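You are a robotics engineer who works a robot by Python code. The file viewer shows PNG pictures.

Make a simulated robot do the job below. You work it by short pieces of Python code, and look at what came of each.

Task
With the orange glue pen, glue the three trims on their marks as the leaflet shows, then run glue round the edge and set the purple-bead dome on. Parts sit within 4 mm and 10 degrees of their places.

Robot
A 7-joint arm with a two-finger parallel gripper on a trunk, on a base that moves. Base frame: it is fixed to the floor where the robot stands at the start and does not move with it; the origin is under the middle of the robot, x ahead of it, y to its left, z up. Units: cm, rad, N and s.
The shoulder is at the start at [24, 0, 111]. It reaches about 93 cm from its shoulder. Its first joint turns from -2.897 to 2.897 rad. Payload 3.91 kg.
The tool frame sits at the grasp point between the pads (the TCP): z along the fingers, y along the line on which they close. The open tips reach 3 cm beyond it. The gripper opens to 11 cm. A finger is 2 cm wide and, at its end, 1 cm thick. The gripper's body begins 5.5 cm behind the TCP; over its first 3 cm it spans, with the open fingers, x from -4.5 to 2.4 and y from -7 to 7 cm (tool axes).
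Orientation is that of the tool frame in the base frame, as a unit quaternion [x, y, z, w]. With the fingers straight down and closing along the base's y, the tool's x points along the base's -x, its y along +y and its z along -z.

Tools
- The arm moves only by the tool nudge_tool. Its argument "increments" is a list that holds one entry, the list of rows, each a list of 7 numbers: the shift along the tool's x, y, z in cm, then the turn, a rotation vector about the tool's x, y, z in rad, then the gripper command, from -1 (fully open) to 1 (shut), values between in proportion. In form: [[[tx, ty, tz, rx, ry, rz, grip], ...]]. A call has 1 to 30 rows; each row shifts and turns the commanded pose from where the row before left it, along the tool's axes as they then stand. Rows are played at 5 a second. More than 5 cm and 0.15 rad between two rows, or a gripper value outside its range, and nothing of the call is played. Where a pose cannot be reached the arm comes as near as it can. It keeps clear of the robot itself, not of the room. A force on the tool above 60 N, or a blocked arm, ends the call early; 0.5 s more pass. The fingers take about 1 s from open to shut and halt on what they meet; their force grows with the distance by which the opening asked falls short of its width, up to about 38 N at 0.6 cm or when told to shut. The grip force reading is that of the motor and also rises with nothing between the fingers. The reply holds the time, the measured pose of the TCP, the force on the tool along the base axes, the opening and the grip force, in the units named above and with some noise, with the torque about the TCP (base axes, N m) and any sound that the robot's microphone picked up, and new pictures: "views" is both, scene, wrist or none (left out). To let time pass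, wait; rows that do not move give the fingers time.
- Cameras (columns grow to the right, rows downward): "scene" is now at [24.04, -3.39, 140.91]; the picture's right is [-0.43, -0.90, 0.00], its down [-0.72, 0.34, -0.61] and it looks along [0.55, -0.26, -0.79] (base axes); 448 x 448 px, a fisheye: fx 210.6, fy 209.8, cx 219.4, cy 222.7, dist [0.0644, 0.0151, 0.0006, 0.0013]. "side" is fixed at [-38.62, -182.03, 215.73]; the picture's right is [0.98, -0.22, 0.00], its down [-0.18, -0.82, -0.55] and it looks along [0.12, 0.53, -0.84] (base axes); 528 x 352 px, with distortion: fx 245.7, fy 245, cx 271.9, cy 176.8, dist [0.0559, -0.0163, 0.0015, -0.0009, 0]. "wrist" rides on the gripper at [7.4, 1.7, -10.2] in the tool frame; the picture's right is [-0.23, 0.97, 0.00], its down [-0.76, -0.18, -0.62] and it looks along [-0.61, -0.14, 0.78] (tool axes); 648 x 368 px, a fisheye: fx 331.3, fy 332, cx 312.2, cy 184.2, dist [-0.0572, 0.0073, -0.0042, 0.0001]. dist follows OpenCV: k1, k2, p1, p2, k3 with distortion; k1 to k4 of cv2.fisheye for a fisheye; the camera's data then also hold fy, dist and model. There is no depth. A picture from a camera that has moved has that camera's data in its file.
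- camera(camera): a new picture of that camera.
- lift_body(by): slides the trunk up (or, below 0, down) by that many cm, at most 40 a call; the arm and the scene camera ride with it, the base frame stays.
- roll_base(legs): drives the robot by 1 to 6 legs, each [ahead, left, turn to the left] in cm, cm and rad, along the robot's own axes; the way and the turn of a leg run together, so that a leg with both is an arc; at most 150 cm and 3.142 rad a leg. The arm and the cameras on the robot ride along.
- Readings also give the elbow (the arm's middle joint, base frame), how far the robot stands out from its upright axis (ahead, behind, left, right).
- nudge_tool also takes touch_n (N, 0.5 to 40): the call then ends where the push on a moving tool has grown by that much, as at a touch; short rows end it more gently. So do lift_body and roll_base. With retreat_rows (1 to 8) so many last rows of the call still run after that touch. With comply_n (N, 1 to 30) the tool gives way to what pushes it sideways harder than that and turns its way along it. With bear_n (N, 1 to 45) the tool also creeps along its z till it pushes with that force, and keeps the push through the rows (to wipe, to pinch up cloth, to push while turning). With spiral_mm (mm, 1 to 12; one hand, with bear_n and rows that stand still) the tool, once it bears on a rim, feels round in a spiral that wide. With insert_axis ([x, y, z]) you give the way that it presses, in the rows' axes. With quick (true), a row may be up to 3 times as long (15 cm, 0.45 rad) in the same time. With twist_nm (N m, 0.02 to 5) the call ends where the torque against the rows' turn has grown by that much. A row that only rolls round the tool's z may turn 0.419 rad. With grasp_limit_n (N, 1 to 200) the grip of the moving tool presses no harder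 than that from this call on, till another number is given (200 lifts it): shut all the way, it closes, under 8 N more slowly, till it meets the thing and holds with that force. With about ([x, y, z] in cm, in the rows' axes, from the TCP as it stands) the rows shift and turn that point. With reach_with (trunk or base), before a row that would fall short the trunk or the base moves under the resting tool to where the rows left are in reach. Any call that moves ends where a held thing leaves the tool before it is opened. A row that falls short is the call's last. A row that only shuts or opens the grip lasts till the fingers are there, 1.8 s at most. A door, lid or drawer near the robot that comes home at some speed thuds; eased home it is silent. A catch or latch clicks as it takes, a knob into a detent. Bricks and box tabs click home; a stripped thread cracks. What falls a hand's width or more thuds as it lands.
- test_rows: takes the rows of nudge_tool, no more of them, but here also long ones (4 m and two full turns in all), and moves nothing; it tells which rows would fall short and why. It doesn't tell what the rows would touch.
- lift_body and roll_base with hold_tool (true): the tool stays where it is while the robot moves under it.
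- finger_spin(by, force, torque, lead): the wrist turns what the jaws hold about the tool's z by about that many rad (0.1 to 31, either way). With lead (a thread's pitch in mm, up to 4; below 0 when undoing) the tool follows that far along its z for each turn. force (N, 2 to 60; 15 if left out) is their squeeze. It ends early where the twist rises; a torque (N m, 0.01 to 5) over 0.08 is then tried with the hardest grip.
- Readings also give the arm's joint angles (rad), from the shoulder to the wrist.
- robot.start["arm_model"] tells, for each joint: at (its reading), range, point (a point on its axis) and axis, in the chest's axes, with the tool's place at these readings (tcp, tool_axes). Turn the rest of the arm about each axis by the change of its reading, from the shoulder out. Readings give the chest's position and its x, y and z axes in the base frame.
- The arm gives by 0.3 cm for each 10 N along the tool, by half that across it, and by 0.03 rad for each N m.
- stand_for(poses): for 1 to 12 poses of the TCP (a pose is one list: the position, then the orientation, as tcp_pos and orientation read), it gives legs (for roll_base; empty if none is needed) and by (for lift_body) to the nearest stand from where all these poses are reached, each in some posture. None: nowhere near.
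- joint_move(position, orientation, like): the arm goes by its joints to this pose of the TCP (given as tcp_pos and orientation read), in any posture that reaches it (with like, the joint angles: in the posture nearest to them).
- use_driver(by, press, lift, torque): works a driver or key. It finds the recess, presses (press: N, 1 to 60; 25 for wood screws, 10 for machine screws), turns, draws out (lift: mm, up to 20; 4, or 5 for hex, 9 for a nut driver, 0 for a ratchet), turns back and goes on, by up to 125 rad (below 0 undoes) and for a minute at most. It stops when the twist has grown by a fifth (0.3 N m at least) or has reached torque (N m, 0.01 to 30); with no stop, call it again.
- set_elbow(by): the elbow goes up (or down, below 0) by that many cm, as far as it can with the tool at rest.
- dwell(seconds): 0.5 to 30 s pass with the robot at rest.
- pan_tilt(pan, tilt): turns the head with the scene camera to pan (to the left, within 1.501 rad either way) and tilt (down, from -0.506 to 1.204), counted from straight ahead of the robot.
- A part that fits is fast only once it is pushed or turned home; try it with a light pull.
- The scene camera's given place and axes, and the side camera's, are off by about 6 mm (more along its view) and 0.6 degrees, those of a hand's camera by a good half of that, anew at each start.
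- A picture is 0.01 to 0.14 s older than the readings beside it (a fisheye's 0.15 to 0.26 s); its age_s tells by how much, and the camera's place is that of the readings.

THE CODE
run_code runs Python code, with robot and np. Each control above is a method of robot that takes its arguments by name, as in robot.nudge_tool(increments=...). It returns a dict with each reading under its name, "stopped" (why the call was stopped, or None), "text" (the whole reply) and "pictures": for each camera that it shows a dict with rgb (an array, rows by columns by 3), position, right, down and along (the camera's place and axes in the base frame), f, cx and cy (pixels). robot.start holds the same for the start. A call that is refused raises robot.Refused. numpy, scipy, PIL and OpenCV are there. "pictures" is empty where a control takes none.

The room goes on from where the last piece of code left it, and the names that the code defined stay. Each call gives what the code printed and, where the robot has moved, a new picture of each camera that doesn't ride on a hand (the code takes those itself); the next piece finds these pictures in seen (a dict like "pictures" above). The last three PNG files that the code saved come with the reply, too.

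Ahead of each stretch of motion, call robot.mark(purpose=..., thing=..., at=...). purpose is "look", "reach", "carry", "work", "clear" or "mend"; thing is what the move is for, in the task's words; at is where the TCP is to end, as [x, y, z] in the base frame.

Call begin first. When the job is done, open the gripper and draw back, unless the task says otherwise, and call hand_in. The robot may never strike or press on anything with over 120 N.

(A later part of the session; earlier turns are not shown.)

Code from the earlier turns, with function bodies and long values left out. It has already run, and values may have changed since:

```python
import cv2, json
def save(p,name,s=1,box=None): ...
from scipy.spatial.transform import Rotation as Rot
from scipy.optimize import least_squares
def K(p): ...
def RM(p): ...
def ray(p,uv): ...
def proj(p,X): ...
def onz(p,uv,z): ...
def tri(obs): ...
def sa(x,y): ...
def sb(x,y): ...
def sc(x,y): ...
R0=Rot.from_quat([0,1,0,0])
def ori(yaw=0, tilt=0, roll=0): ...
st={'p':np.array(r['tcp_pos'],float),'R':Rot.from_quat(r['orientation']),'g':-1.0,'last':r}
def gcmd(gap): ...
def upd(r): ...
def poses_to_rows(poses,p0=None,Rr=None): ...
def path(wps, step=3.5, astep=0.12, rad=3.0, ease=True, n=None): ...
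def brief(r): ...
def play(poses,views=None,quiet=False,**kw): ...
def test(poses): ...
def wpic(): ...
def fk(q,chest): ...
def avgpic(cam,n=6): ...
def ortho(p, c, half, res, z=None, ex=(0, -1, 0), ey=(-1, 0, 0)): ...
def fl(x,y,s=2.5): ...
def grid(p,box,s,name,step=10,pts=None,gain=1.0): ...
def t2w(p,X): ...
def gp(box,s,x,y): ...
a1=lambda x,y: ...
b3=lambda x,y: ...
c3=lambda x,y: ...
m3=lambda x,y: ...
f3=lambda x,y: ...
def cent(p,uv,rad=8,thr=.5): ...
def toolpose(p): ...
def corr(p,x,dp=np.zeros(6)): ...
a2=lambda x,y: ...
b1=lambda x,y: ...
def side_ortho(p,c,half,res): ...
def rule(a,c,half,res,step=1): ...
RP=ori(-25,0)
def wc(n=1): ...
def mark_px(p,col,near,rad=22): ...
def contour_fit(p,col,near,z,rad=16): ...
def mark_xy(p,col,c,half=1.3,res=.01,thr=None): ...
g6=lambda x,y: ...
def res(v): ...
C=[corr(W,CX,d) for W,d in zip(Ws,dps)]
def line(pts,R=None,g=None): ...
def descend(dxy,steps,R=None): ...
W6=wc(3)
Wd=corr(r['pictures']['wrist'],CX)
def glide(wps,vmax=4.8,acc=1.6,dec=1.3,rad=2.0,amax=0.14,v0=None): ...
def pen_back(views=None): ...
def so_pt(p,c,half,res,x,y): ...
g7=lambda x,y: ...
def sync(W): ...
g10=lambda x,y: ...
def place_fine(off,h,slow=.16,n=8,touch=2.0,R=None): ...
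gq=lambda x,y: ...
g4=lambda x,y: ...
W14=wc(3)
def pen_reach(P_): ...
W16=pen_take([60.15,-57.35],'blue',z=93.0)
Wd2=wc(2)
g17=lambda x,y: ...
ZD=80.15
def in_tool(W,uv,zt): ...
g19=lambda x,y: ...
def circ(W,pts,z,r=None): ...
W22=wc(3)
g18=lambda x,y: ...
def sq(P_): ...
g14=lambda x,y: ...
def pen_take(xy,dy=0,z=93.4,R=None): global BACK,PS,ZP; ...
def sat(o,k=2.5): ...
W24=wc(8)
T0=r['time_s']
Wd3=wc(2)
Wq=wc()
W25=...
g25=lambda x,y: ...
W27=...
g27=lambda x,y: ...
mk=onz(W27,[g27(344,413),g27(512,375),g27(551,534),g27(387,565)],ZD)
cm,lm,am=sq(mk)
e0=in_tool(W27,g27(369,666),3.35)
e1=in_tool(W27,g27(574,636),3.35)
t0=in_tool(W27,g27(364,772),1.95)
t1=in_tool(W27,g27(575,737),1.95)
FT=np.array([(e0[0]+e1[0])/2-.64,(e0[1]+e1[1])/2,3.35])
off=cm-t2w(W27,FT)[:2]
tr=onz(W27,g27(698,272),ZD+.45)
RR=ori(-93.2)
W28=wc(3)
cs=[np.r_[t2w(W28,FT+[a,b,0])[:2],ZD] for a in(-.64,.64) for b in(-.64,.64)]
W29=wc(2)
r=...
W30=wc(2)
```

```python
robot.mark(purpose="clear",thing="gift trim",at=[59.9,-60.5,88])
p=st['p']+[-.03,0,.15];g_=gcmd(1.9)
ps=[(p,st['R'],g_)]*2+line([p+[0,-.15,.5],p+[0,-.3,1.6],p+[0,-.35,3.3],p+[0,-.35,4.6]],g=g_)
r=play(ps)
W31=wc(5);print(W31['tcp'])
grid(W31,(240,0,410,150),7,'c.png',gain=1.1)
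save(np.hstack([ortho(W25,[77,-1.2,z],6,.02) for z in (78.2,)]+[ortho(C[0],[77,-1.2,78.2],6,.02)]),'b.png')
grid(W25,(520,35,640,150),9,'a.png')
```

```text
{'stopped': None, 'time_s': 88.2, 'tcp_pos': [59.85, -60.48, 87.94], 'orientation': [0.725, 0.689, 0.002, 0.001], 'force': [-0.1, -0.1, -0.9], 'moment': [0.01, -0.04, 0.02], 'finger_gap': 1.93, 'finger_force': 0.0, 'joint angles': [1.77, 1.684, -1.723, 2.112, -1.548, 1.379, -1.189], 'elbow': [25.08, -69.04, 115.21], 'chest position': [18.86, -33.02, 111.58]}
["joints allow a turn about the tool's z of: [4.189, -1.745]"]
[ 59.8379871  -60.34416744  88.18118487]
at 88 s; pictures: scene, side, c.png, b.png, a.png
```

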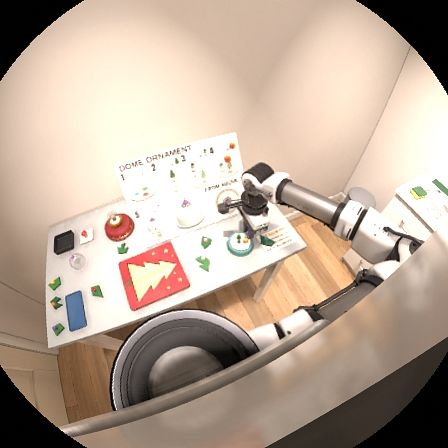

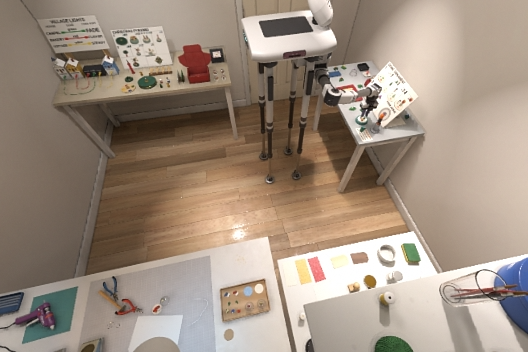

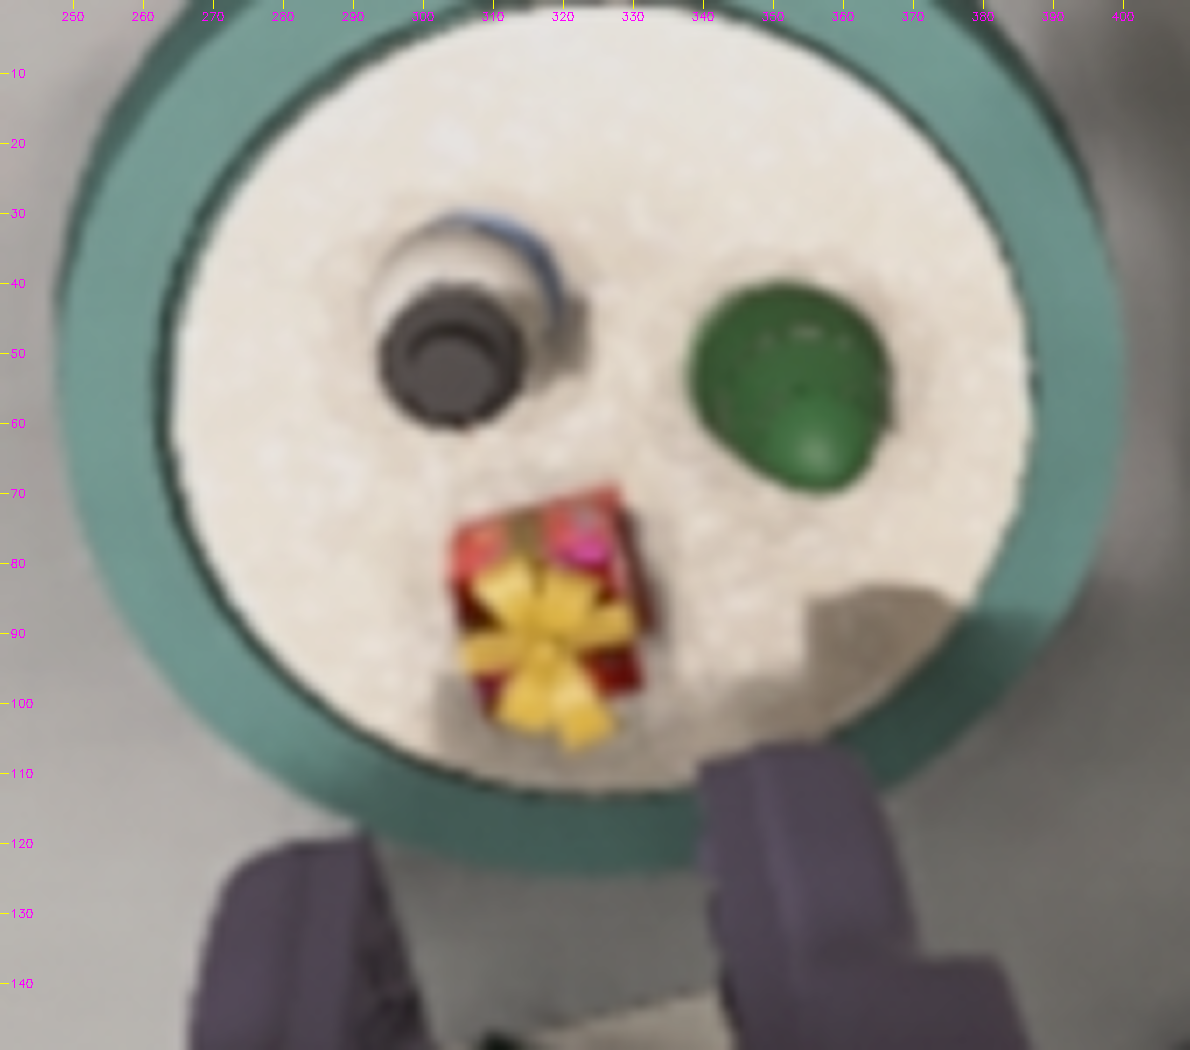

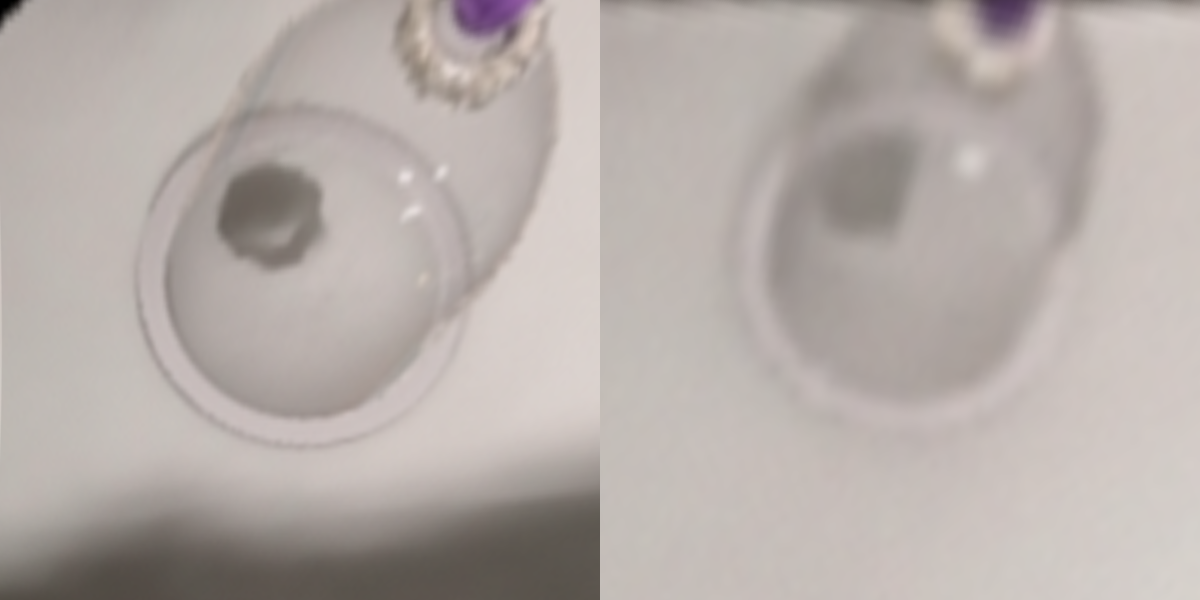

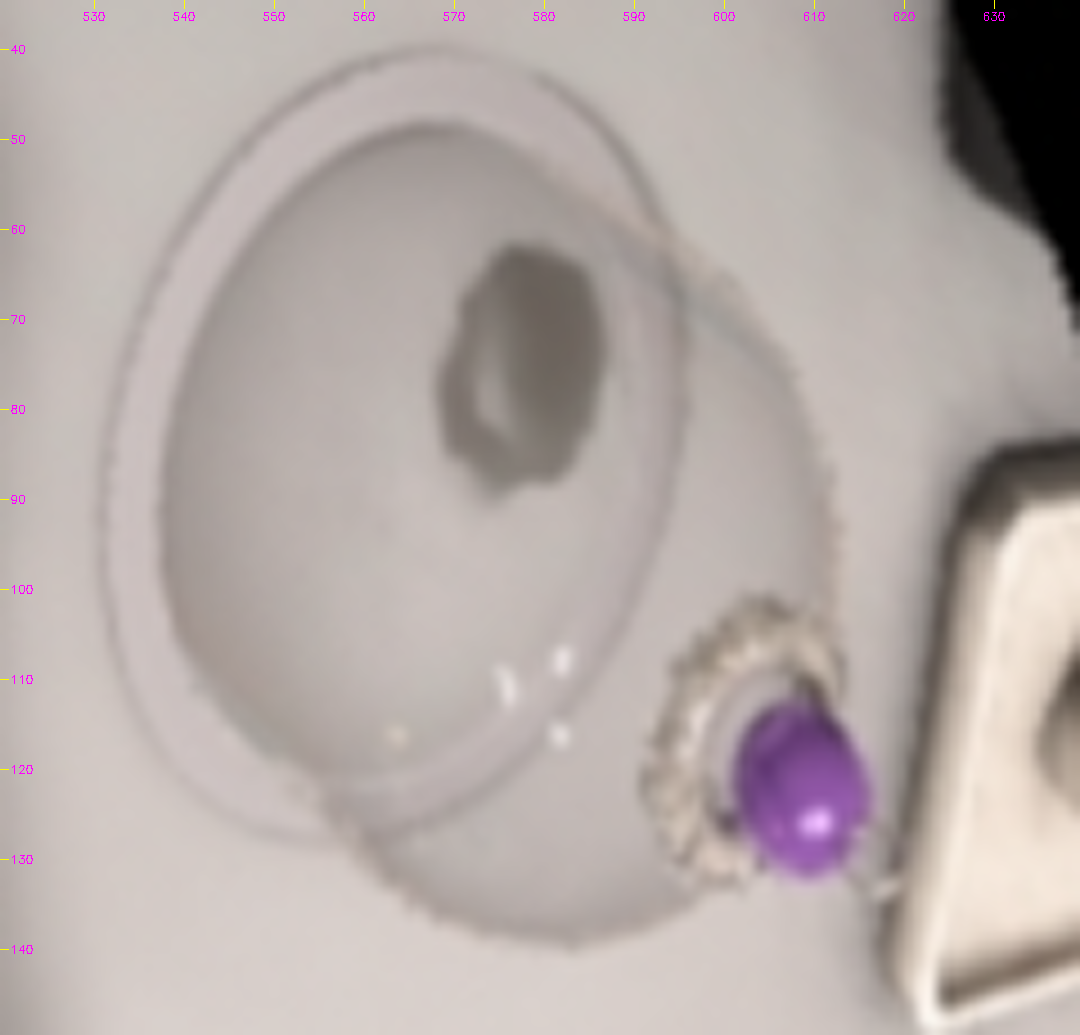

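```python
def ortho_g(p,c,half,res,step=2):
    o=ortho(p,c,half,res).copy();hx,hy=(half,half) if np.isscalar(half) else half
    for y in np.arange(np.ceil((c[1]-hx)/step)*step,c[1]+hx,step):
        u=int((c[1]+hx-y)/res);cv2.line(o,(u,0),(u,8),(255,0,255),1);cv2.putText(o,'%g'%y,(u-12,20),0,.36,(255,0,255),1)
    for x in np.arange(np.ceil((c[0]-hy)/step)*step,c[0]+hy,step):
        v=int((c[0]+hy-x)/res);cv2.line(o,(0,v),(8,v),(255,0,255),1);cv2.putText(o,'%g'%x,(10,v+4),0,.36,(255,0,255),1)
    return o
save(np.hstack([ortho_g(p,[62,-53,78.1],(15,14),.045) for p in (W24,C[1])]),'a.png')
def edge_circle(p,c,z,r0,dr=.35,angs=np.arange(0,360,6),sign=-1,show=None):
    rs=np.arange(r0-dr,r0+dr,.01);pts=[]
    g=p['rgb'][...,0].astype(np.float32)
    for a in np.radians(angs):
        X=np.c_[c[0]+rs*np.cos(a),c[1]+rs*np.sin(a),np.full(len(rs),z)];uv=proj(p,X).astype(np.float32)
        if uv.min()<1: continue
        v=cv2.remap(g,uv[:,:1],uv[:,1:],cv2.INTER_CUBIC)[:,0];d=np.convolve(np.gradient(v),np.ones(5)/5,'same')*sign;k=d.argmax()
        if d[k]>2 and 3<k<len(rs)-4: pts.append(X[k,:2])
    pts=np.array(pts)
    f=least_squares(lambda q:np.linalg.norm(pts-q[:2],axis=1)-q[2],[c[0],c[1],r0],loss='cauchy',f_scale=.03)
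    return f.x.round(3),len(pts),np.median(np.abs(f.fun)).round(3)
for k,p in dict(W3=C[3],W6=W6,Wd=Wd,W14=W14,W16=W16,Wd2=Wd2,W22=W22,W24=W24,Wd3=Wd3,W27=W27,W31=W31).items(): print(k,edge_circle(p,[60.85,-58.6],ZD,3.42))
cc_=edge_circle(W31,[60.85,-58.6],ZD,3.42)[0]
save(np.hstack([ortho_g(W31,[cc_[0],cc_[1],z],4,.014,1) for z in (ZD,ZD+1.45)]),'b.png')
```

```text
W3 (array([ 60.77 , -58.6  ,   3.405]), 60, np.float64(0.018))
W6 (array([ 60.769, -58.569,   3.402]), 52, np.float64(0.012))
Wd (array([ 60.849, -58.615,   3.421]), 48, np.float64(0.011))
W14 (array([ 60.998, -58.667,   3.55 ]), 58, np.float64(0.012))
W16 (array([ 60.661, -58.587,   3.4  ]), 48, np.float64(0.013))
Wd2 (array([ 60.79 , -58.573,   3.417]), 45, np.float64(0.011))
W22 (array([ 60.902, -58.63 ,   3.452]), 44, np.float64(0.012))
W24 (array([ 60.905, -58.576,   3.386]), 50, np.float64(0.013))
Wd3 (array([ 60.814, -58.539,   3.404]), 50, np.float64(0.011))
W27 (array([ 60.712, -58.605,   3.315]), 45, np.float64(0.009))
W31 (array([ 60.813, -58.722,   3.484]), 50, np.float64(0.013))
at 88 s; pictures: a.png, b.png
```

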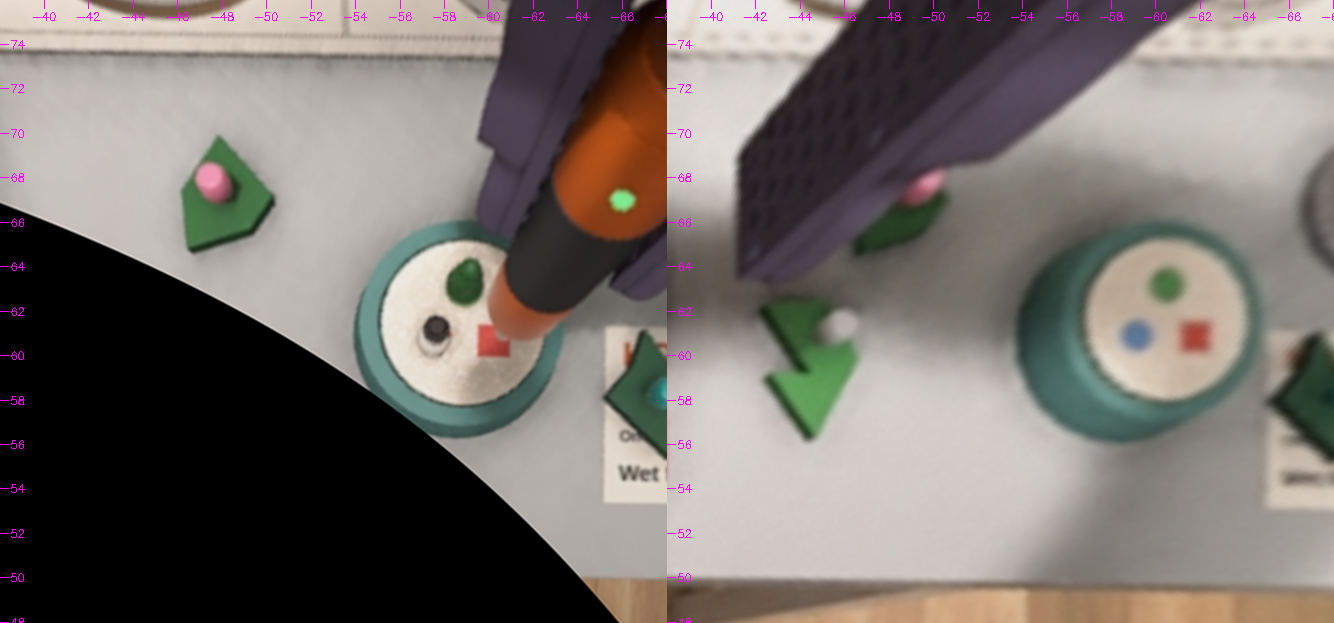

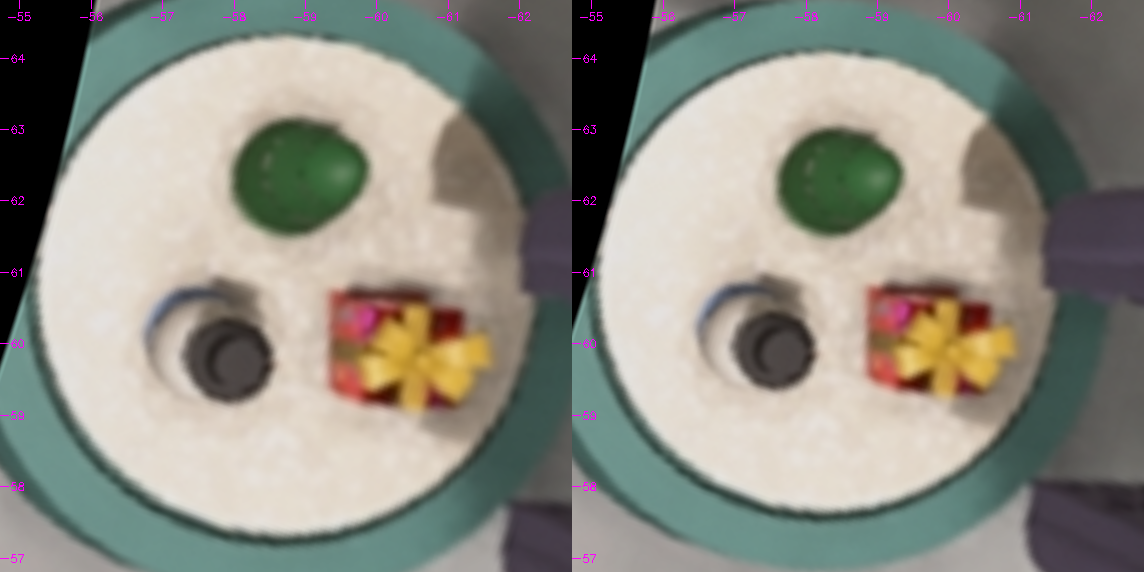

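```python
DM=np.array([77.5,-1.3,78.1]);RD=ori(-25)
robot.mark(purpose="reach",thing="purple-bead dome",at=[77.5,-1.3,82.0])
ps=glide([([62,-45,90.5],ori(-75),gcmd(4),8),([66,-22,91],ori(-48),gcmd(7),10),([77.5,-1.3,90.5],RD,gcmd(8.2),2.5),([77.5,-1.3,87.6],RD,None)],vmax=4.8,acc=1.4,dec=1.0)
ps.append(ps[-1]);print(len(ps))
t=robot.test_rows(increments=[poses_to_rows(ps)])['text'];print(t)
if 'every row' in t:
    r=play(ps)
    W32=wc(6);print(W32['tcp'])
    grid(W32,(220,10,420,190),6,'c.png',pts=proj(W32,[DM,DM+[0,0,5]]),gain=1.0)
    save(np.hstack([ortho_g(W32,[77.5,-1.3,z],h,h/280,1) for z,h in ((78.2,4.5),(83.8,2))]),'b.png')
```

```text
19
every row is in reach
{'stopped': None, 'time_s': 92.3, 'tcp_pos': [77.69, -1.27, 87.5], 'orientation': [0.218, 0.976, -0.002, -0.001], 'force': [0.8, 0.3, 0.4], 'moment': [-0.02, -0.01, 0.0], 'finger_gap': 8.12, 'finger_force': 0.1, 'joint angles': [0.148, 1.621, -1.7, 1.463, -1.506, 1.452, -1.396], 'elbow': [65.16, -34.82, 112.22], 'chest position': [19.07, -32.99, 110.88]}
["joints allow a turn about the tool's z of: [4.363, -1.571]"]
[77.60504237 -1.16138226 87.53558586]
at 92 s; pictures: scene, side, c.png, b.png
```

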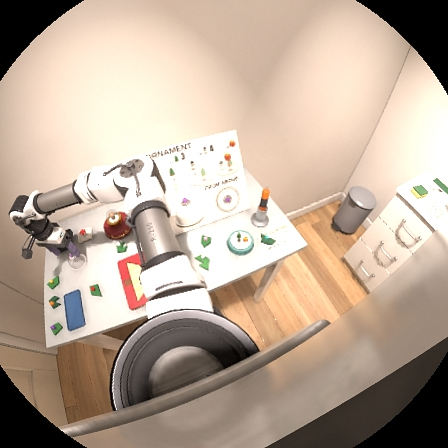

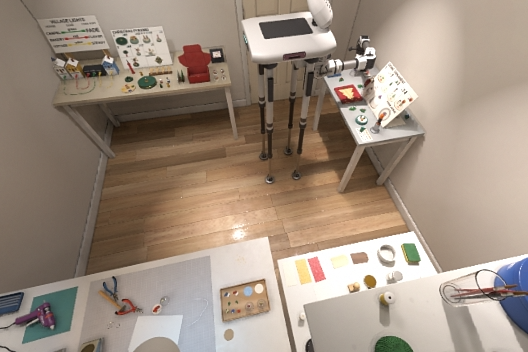

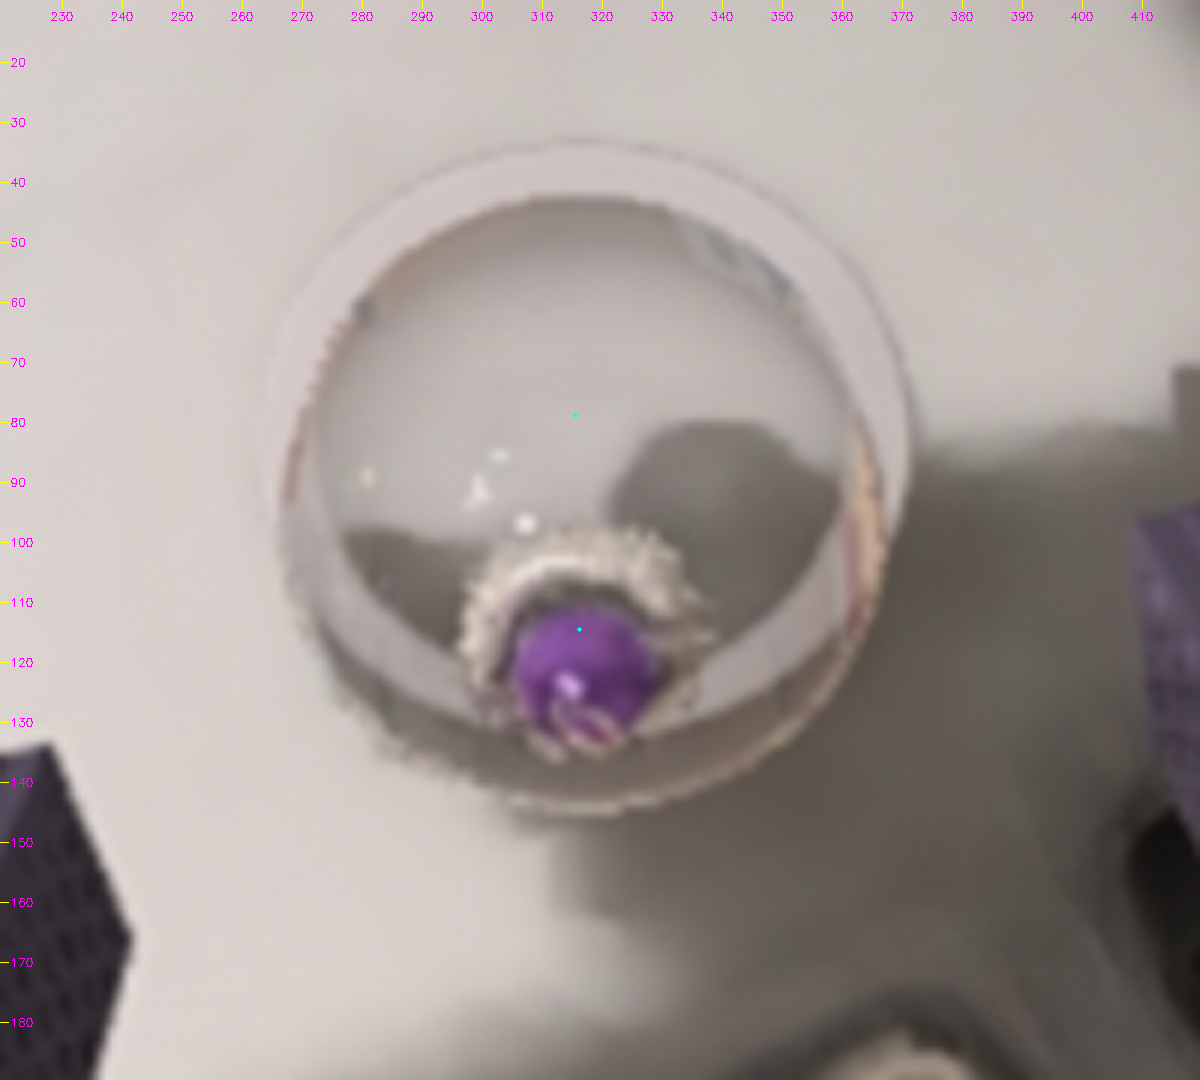

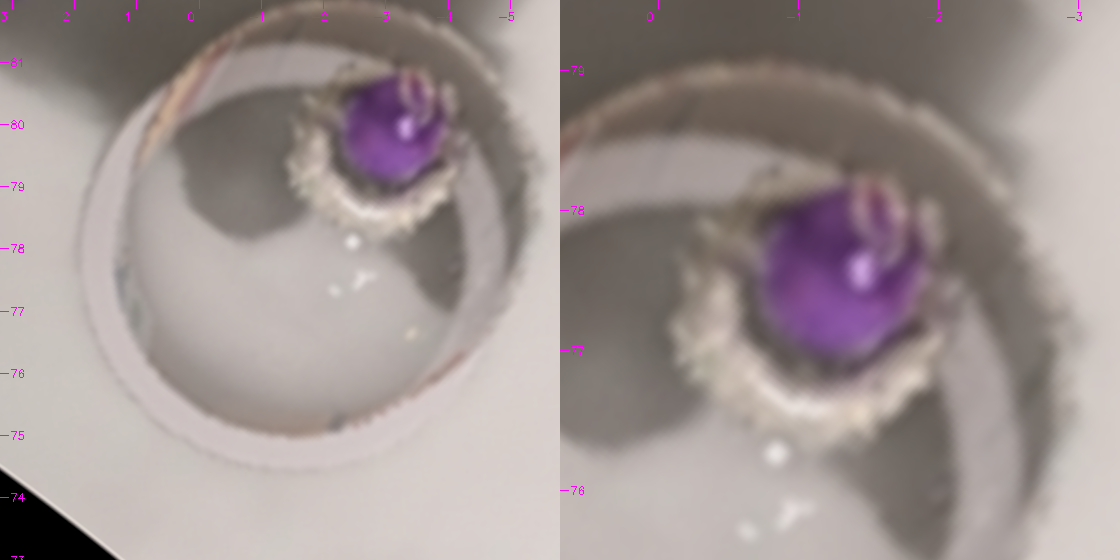

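```python
sync(W32)
G=np.array([77.85,-1.5,82.05])
ps=glide([([G[0],G[1],85.5],RD,None,.8),(G,RD,None)],vmax=1.8,acc=1.0,dec=.6)
ps.append((G,RD,1.0))
r=play(ps,grasp_limit_n=10)
W33=wc(4);print(W33['tcp']);ZG=(W33['tcp'][2]+st['p'][2])/2
grid(W33,(200,30,440,250),5,'b.png')
ST=np.array([55.2,-51.0,ZG]);RST=ori(-52)
if 5.2<r['finger_gap']<6.0 and not r['stopped']:
    robot.mark(purpose="carry",thing="purple-bead dome",at=ST.tolist())
    p=st['p']
    ps=glide([([p[0],p[1],87.5],None,None,2.5),([65,-22,88],ori(-38),None,10),([ST[0],ST[1],87.5],RST,None,3),(ST+[0,0,.9],RST,None)],vmax=4.8,acc=1.4,dec=1.0)
    ps.append(ps[-1]);print(len(ps))
    t=robot.test_rows(increments=[poses_to_rows(ps)])['text'];print(t)
    if 'every row' in t:
        r=play(ps)
        W34=wc(4);print(W34['tcp'])
        grid(W34,(120,0,520,260),3,'c.png')
```

```text
{'stopped': None, 'time_s': 95.9, 'tcp_pos': [77.96, -1.52, 82.07], 'orientation': [0.217, 0.976, 0.002, 0.001], 'force': [-0.4, 0.4, -0.5], 'moment': [0.03, -0.02, -0.01], 'finger_gap': 5.68, 'finger_force': 6.7, 'joint angles': [0.148, 1.552, -1.761, 1.447, -1.567, 1.375, -1.405], 'elbow': [64.82, -34.89, 109.56], 'chest position': [19.07, -32.99, 110.88]}
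["joints allow a turn about the tool's z of: [4.363, -1.571]"]
[77.92517036 -1.58497148 82.18579582]
19
every row is in reach
{'stopped': None, 'time_s': 99.9, 'tcp_pos': [55.06, -51.24, 83.11], 'orientation': [0.438, 0.899, -0.001, -0.003], 'force': [0.2, 0.4, -0.7], 'moment': [0.01, 0.02, 0.0], 'finger_gap': 5.62, 'finger_force': 6.3, 'joint angles': [1.761, 1.684, -1.869, 2.391, -1.707, 1.29, -1.602], 'elbow': [25.38, -68.78, 114.26], 'chest position': [18.93, -33.02, 111.04]}
["joints allow a turn about the tool's z of: [4.712, -1.396]"]
[ 55.040279   -50.96768166  83.2317416 ]
at 100 s; pictures: scene, side, b.png, c.png
```

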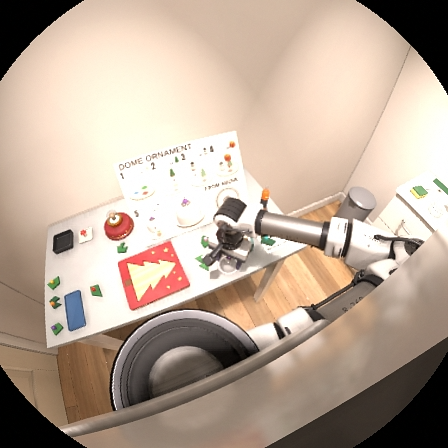

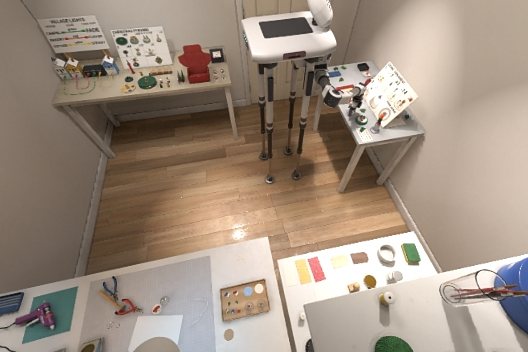

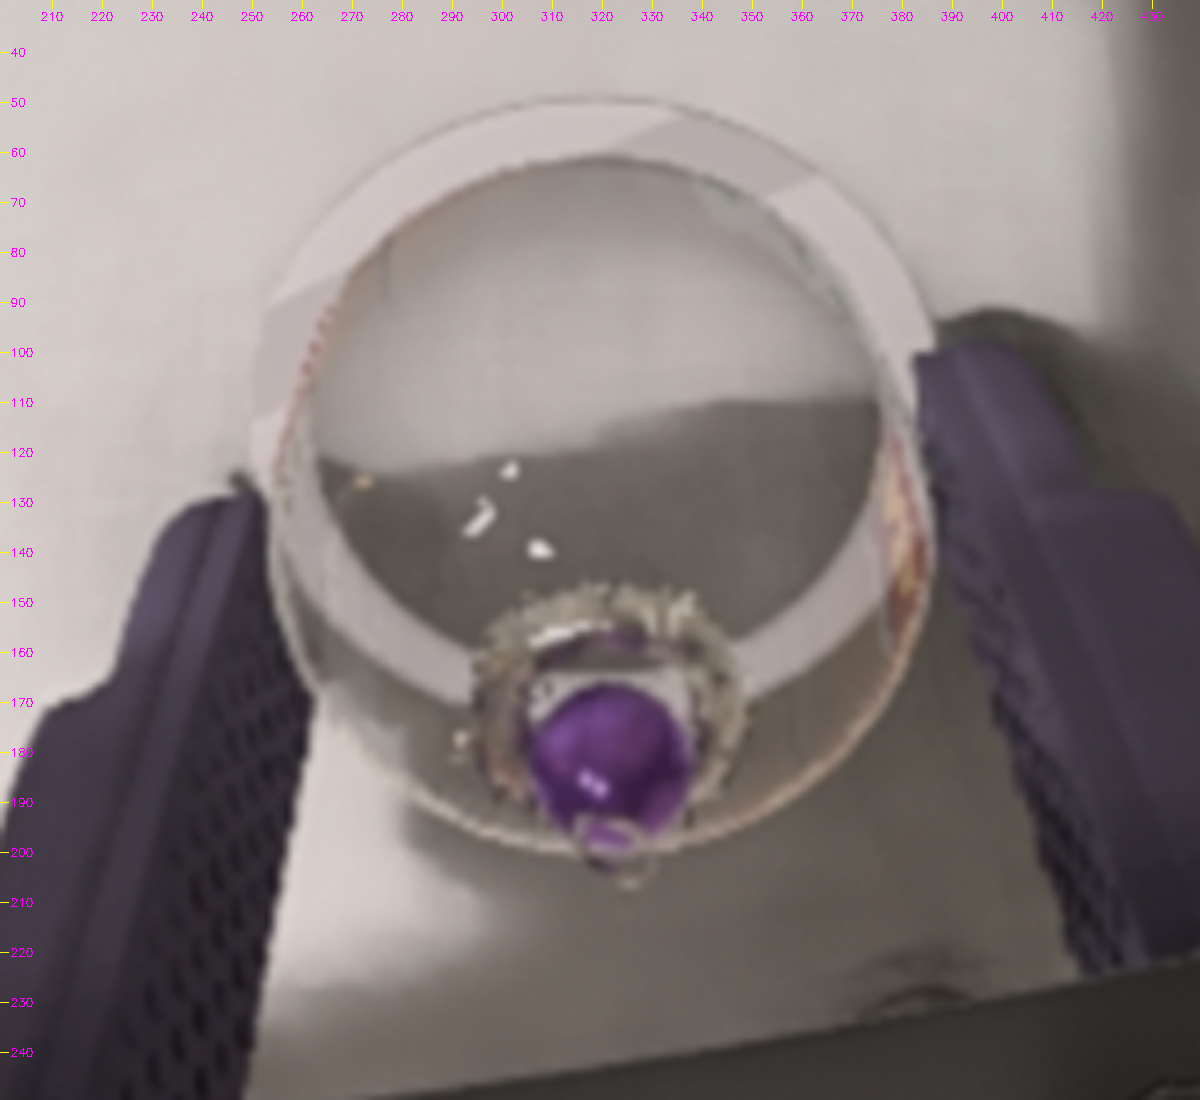

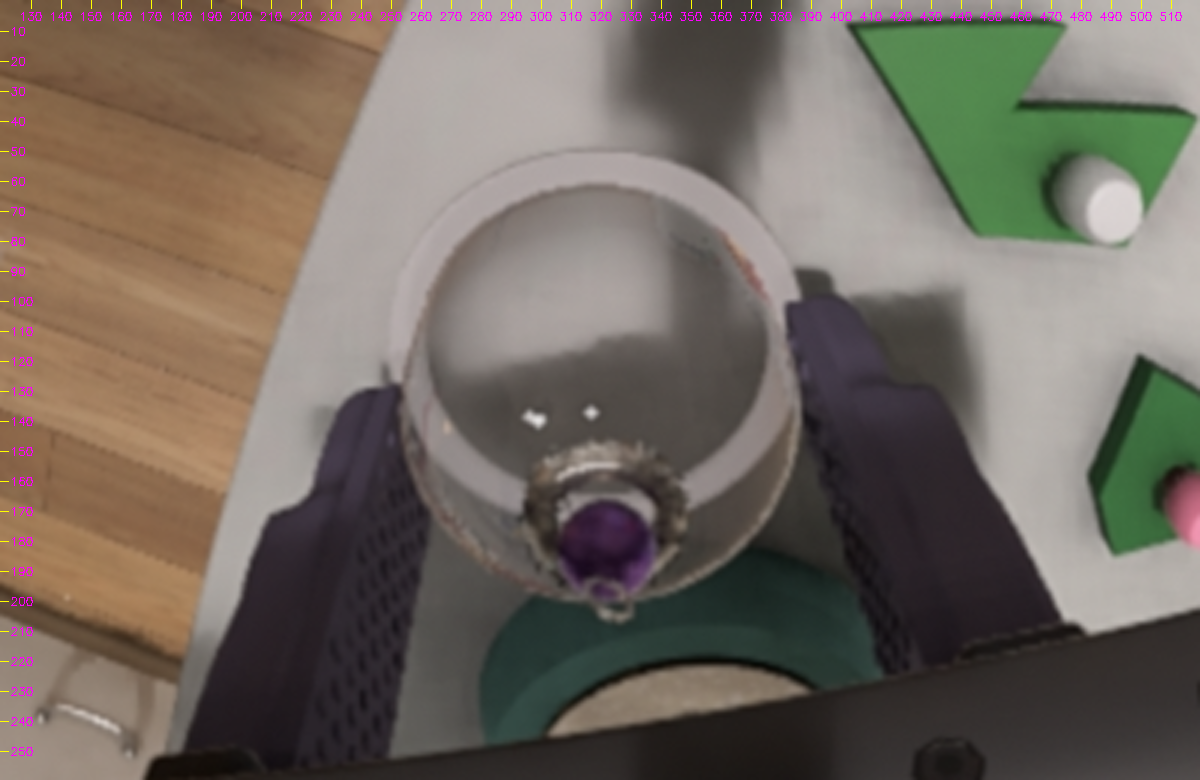

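```python
r=play(descend([0.05,0.05],[.35,.3,.18]+[.14]*6),touch_n=2.0)
W35=wc(3);print(W35['tcp'])
if r['stopped'] and st['p'][2]<82.5:
    STP=st['p'].copy();STC=W35['tcp'].copy()
    robot.mark(purpose="reach",thing="orange glue pen",at=[66.88,-70.3,91.05])
    p=st['p'];g_=gcmd(7.4)
    r=play([(p,st['R'],g_)]*2,quiet=True)
    W36=wc(3)
    print('pen top',onz(Wq,gq(372,610),93.8).round(2))
    P_=np.array([66.88,-70.3,91.05]);B=P_+np.array([-.906,.423,0])*4.6+[0,0,.9]
    ps=glide([([p[0],p[1],89.6],None,None,2.0),(B,RP,gcmd(4.6),2.2),(P_,RP,None)],vmax=3.6,acc=1.3,dec=1.0)
    r=play(ps+ps[-1:]);W37=wc(2);print(W37['tcp'])
    ax=proj(W37,[t2w(W37,[0,0,z]) for z in np.arange(-3,13,1.)])
    grid(W37,(200,10,440,270),4,'c.png',pts=ax,gain=1.4)
    save(ortho_g(W36,[55.2,-51,78.2],4.5,4.5/400,1),'b.png')
```

```text
{'stopped': "stopped in row 6: the force on the tool changed by as much as was asked; the commanded pose now lies on the row's line, as far along as the tool got", 'time_s': 101.6, 'tcp_pos': [55.26, -51.11, 82.04], 'orientation': [0.438, 0.899, -0.002, -0.004], 'force': [-0.6, 0.3, -1.1], 'moment': [-0.01, 0.02, 0.0], 'finger_gap': 5.62, 'finger_force': 6.5, 'joint angles': [1.749, 1.672, -1.894, 2.382, -1.733, 1.279, -1.595], 'elbow': [25.75, -68.95, 113.66], 'chest position': [18.93, -33.02, 111.04]}
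["joints allow a turn about the tool's z of: [4.712, -1.396]", "stopped in row 6: the force on the tool changed by as much as was asked; the commanded pose now lies on the row's line, as far along as the tool got"]
[ 55.11986379 -50.98680646  82.28548102]
pen top [ 66.91 -69.95  93.8 ]
{'stopped': None, 'time_s': 105.4, 'tcp_pos': [66.73, -70.39, 91.12], 'orientation': [0.216, 0.976, 0.002, 0.005], 'force': [-1.1, 1.2, 0.8], 'moment': [0.01, 0.01, 0.03], 'finger_gap': 4.74, 'finger_force': 0.0, 'joint angles': [1.62, 1.712, -1.686, 1.688, -1.442, 1.431, -2.656], 'elbow': [30.6, -68.86, 115.88], 'chest position': [18.93, -33.02, 111.04]}
["joints allow a turn about the tool's z of: [4.712, -0.349]"]
[ 66.61276079 -70.22964964  91.10939769]
at 105 s; pictures: scene, side, c.png, b.png
```

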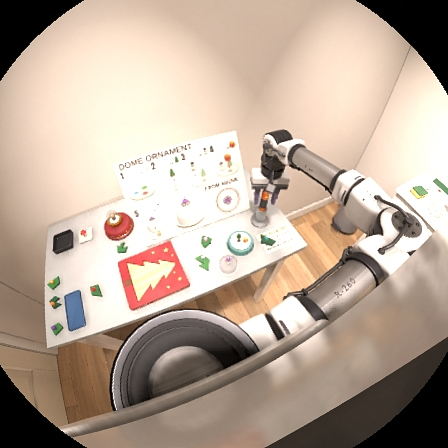

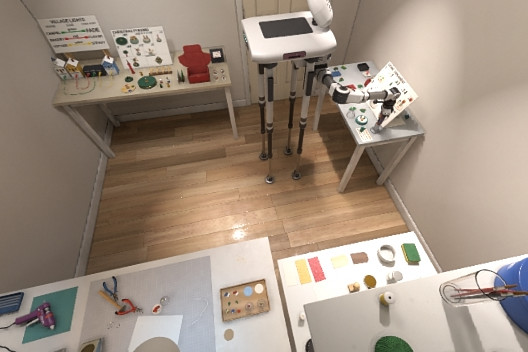

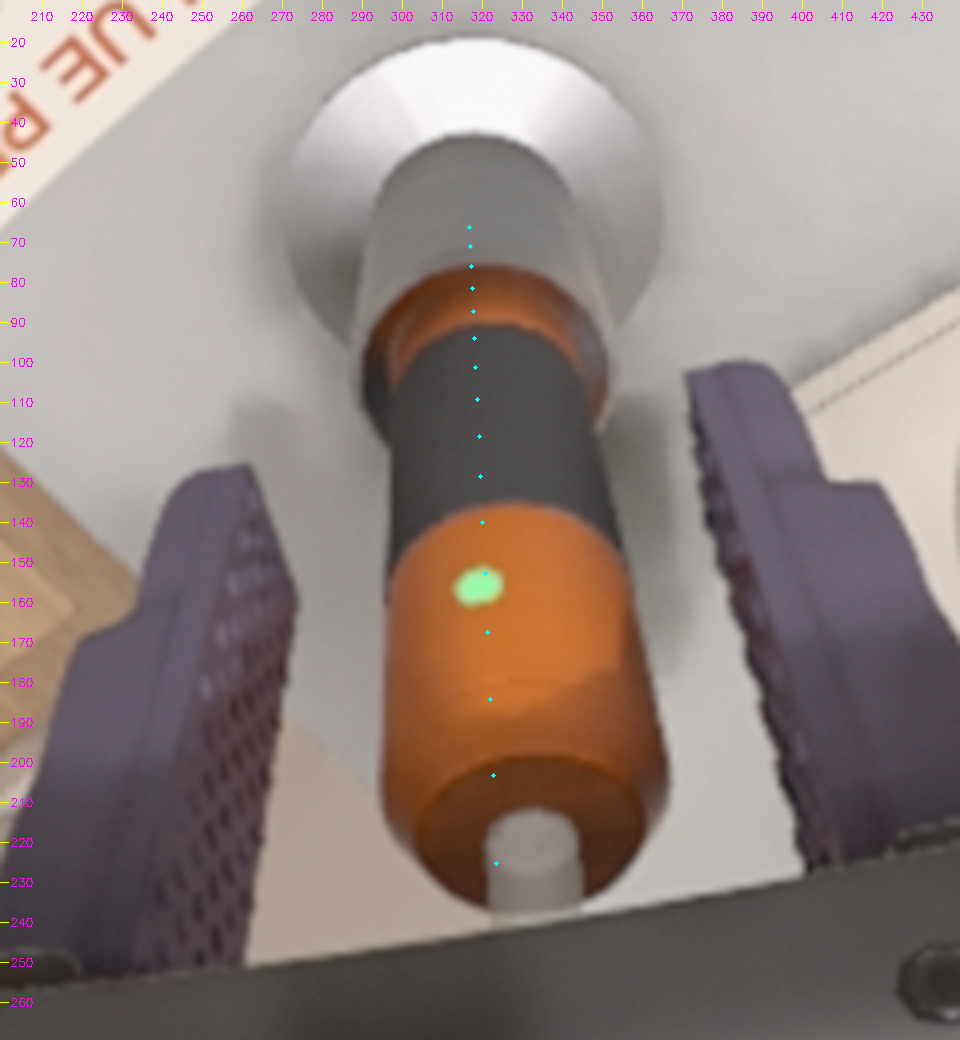

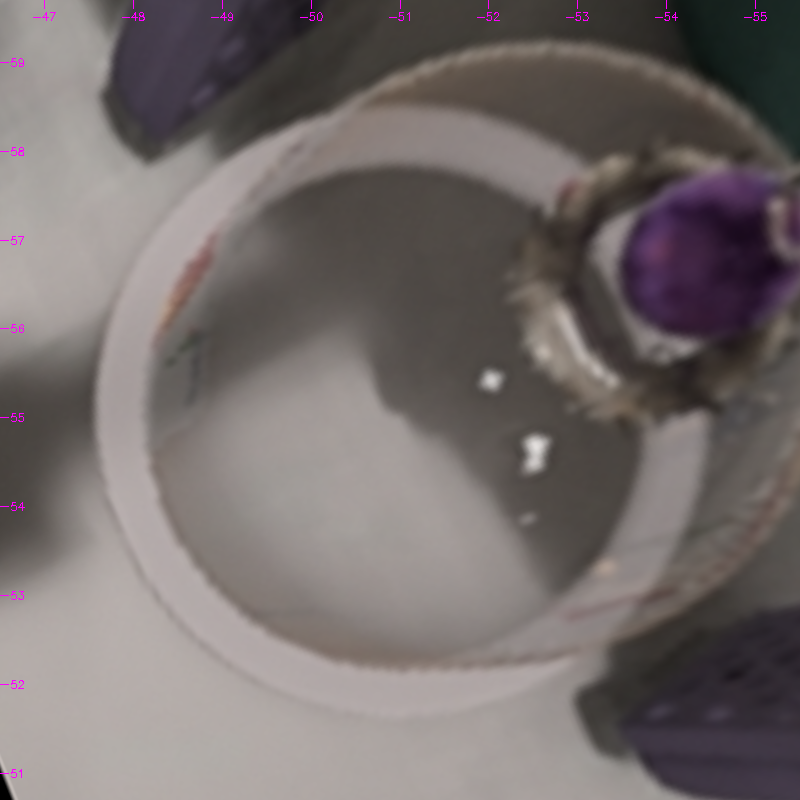

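```python
CC=np.array([60.80,-58.59,ZD]);TH=np.radians(12);TIP=np.array([0.1,-0.05,11.35])
def ring_pose(phi,h=0,rho=3.15,C_=None):
    C_=CC if C_ is None else C_
    f=np.radians(phi);R=Rot.from_rotvec(TH*np.array([-np.sin(f),np.cos(f),0]))*RP
    return C_+[rho*np.cos(f),rho*np.sin(f),h]-R.apply(TIP),R
PH0=-65
p1,R1=ring_pose(PH0,1.2)
test([(st['p']+[0,0,8],RP,1),(p1,R1,1)]+[(*ring_pose(PH0+a),1) for a in range(0,390,20)])
r=play([(st['p']+st['R'].apply([0,.15,0]),st['R'],1.0)],grasp_limit_n=200)
W=wc();ZP=(st['p'][2]+W['tcp'][2])/2;PS=np.r_[66.86,-70.31,ZP+.05];BACK=PS+np.array([-.906,.423,0])*4.6+[0,0,.8]
if 2.0<r['finger_gap']<2.7:
    robot.mark(purpose="carry",thing="orange glue pen",at=p1.tolist())
    p=st['p'];p2,_=ring_pose(PH0,6.2)
    ps=glide([(p+[0,0,8.6],RP,None,1.8),(p2,R1,None,2.0),(p1,R1,None)],vmax=3.0,acc=1.2,dec=.9)
    r=play(ps+ps[-1:])
    W38=wc(5);print(W38['tcp'],(W38['R']*R1.inv()).as_rotvec())
    ec=edge_circle(W38,CC,ZD,3.41);print(ec)
    grid(W38,(280,0,440,130),7,'c.png',pts=proj(W38,[t2w(W38,TIP),np.r_[t2w(W38,TIP)[:2],ZD]]))
```

```text
every row is in reach
{'stopped': None, 'time_s': 105.9, 'tcp_pos': [66.76, -70.18, 91.07], 'orientation': [0.215, 0.977, 0.0, 0.006], 'force': [1.4, -0.4, 0.2], 'moment': [-0.03, -0.07, -0.01], 'finger_gap': 2.3, 'finger_force': 38.0, 'joint angles': [1.621, 1.714, -1.686, 1.695, -1.443, 1.428, -2.649], 'elbow': [30.6, -68.86, 115.88], 'chest position': [18.94, -33.03, 111.04]}
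["joints allow a turn about the tool's z of: [4.538, -0.349]"]
{'stopped': None, 'time_s': 108.2, 'tcp_pos': [63.13, -63.49, 92.58], 'orientation': [0.216, 0.97, 0.085, -0.068], 'force': [0.1, -0.5, -0.8], 'moment': [0.03, 0.0, 0.04], 'finger_gap': 2.28, 'finger_force': 37.8, 'joint angles': [1.663, 1.702, -1.637, 1.806, -1.25, 1.545, -2.583], 'elbow': [29.07, -68.86, 115.33], 'chest position': [18.93, -33.02, 111.04]}
["joints allow a turn about the tool's z of: [2.269, -0.349]"]
[ 63.18646549 -63.2882013   92.7496704 ] [ 0.00887783  0.00694906 -0.0014698 ]
(array([ 60.869, -58.448,   3.396]), 40, np.float64(0.014))
at 108 s; pictures: scene, side, c.png
```

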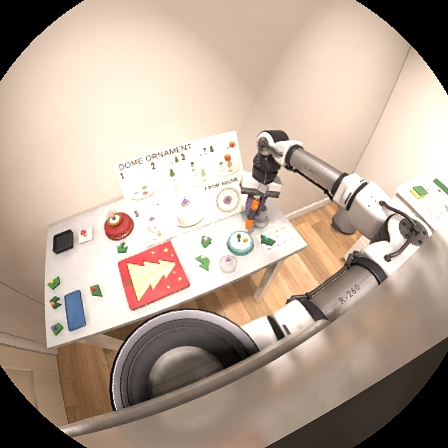

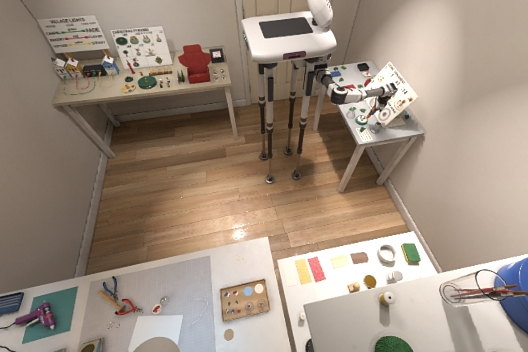

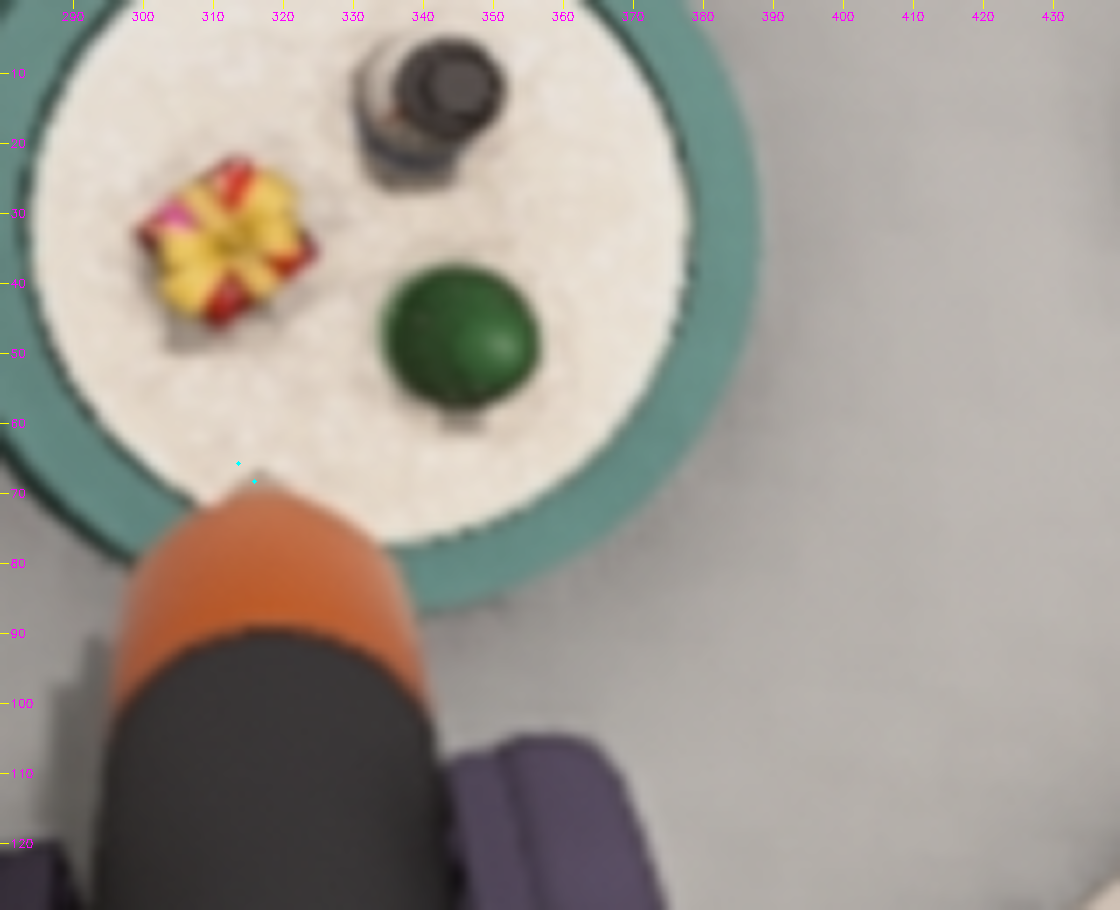

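```python
CC=np.array([60.86,-58.47,ZD])
tipnow=t2w(W38,TIP);print('tip',tipnow,np.linalg.norm(tipnow[:2]-CC[:2]))
st['p']=W38['tcp'].copy();st['R']=Rot.from_rotvec((W38['R']*R1.inv()).as_rotvec()*.5)*R1
h0=t2w(W38,TIP)[2]-ZD
hs=h0-np.cumsum([.3,.3,.22]+[.14]*8)
robot.mark(purpose="work",thing="glue ring round the edge",at=ring_pose(PH0)[0].tolist())
r=play([(*ring_pose(PH0,h,3.10),1.0) for h in hs],touch_n=2.5)
T0=r['time_s'];W39=wc(2);print(W39['tcp'],t2w(W39,TIP))
def ring_run(angs,a0,rho0=3.15,**kw):
    st['p'],st['R']=ring_pose(a0,0,rho0)
    return play([(*ring_pose(a),1.0) for a in angs],**kw)
if r['stopped'] and abs(t2w(W39,TIP)[2]-ZD)<.45:
    r=ring_run(PH0+np.array([0,8,22,37,52,67,80]),PH0,3.10,bear_n=4)
    W40=wc(3);print(W40['tcp'],t2w(W40,TIP))
    save(np.hstack([grid(W39,(260,0,400,110),5,None),grid(W40,(250,0,390,110),5,None)]),'c.png')
    print(edge_circle(W40,CC,ZD,3.41))
    save(ortho_g(W40,CC,4.5,.011,1),'b.png')
```

```text
tip [ 62.00404225 -61.05338977  81.68429681] 2.8253734917913116
{'stopped': "stopped in row 8: the force on the tool changed by as much as was asked; the commanded pose now lies on the row's line, as far along as the tool got", 'time_s': 110.3, 'tcp_pos': [63.43, -63.64, 91.33], 'orientation': [0.216, 0.971, 0.081, -0.065], 'force': [-0.1, 0.0, 1.2], 'moment': [0.1, 0.04, 0.02], 'finger_gap': 2.28, 'finger_force': 37.9, 'joint angles': [1.656, 1.689, -1.656, 1.803, -1.276, 1.527, -2.581], 'elbow': [29.27, -68.78, 115.2], 'chest position': [18.93, -33.01, 111.03]}
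["joints allow a turn about the tool's z of: [2.618, -0.349]", "stopped in row 8: the force on the tool changed by as much as was asked; the commanded pose now lies on the row's line, as far along as the tool got"]
[ 63.33262498 -63.49139128  91.50091108] [ 62.18651675 -61.36480001  80.41041761]
{'stopped': None, 'time_s': 112.3, 'tcp_pos': [66.54, -57.51, 91.4], 'orientation': [0.216, 0.97, -0.054, -0.095], 'force': [-0.5, -1.8, 4.6], 'moment': [-0.2, 0.07, 0.06], 'finger_gap': 2.28, 'finger_force': 37.7, 'joint angles': [1.433, 1.794, -1.73, 1.89, -1.375, 1.573, -2.283], 'elbow': [37.34, -67.3, 118.56], 'chest position': [18.9, -33.03, 111.04]}
["joints allow a turn about the tool's z of: [2.967, -0.698]"]
[ 66.35856657 -57.21756388  91.41764188] [ 63.87106298 -57.92364343  80.36554807]
(array([ 60.842, -58.469,   3.416]), 41, np.float64(0.009))
at 113 s; pictures: scene, side, c.png, b.png
```

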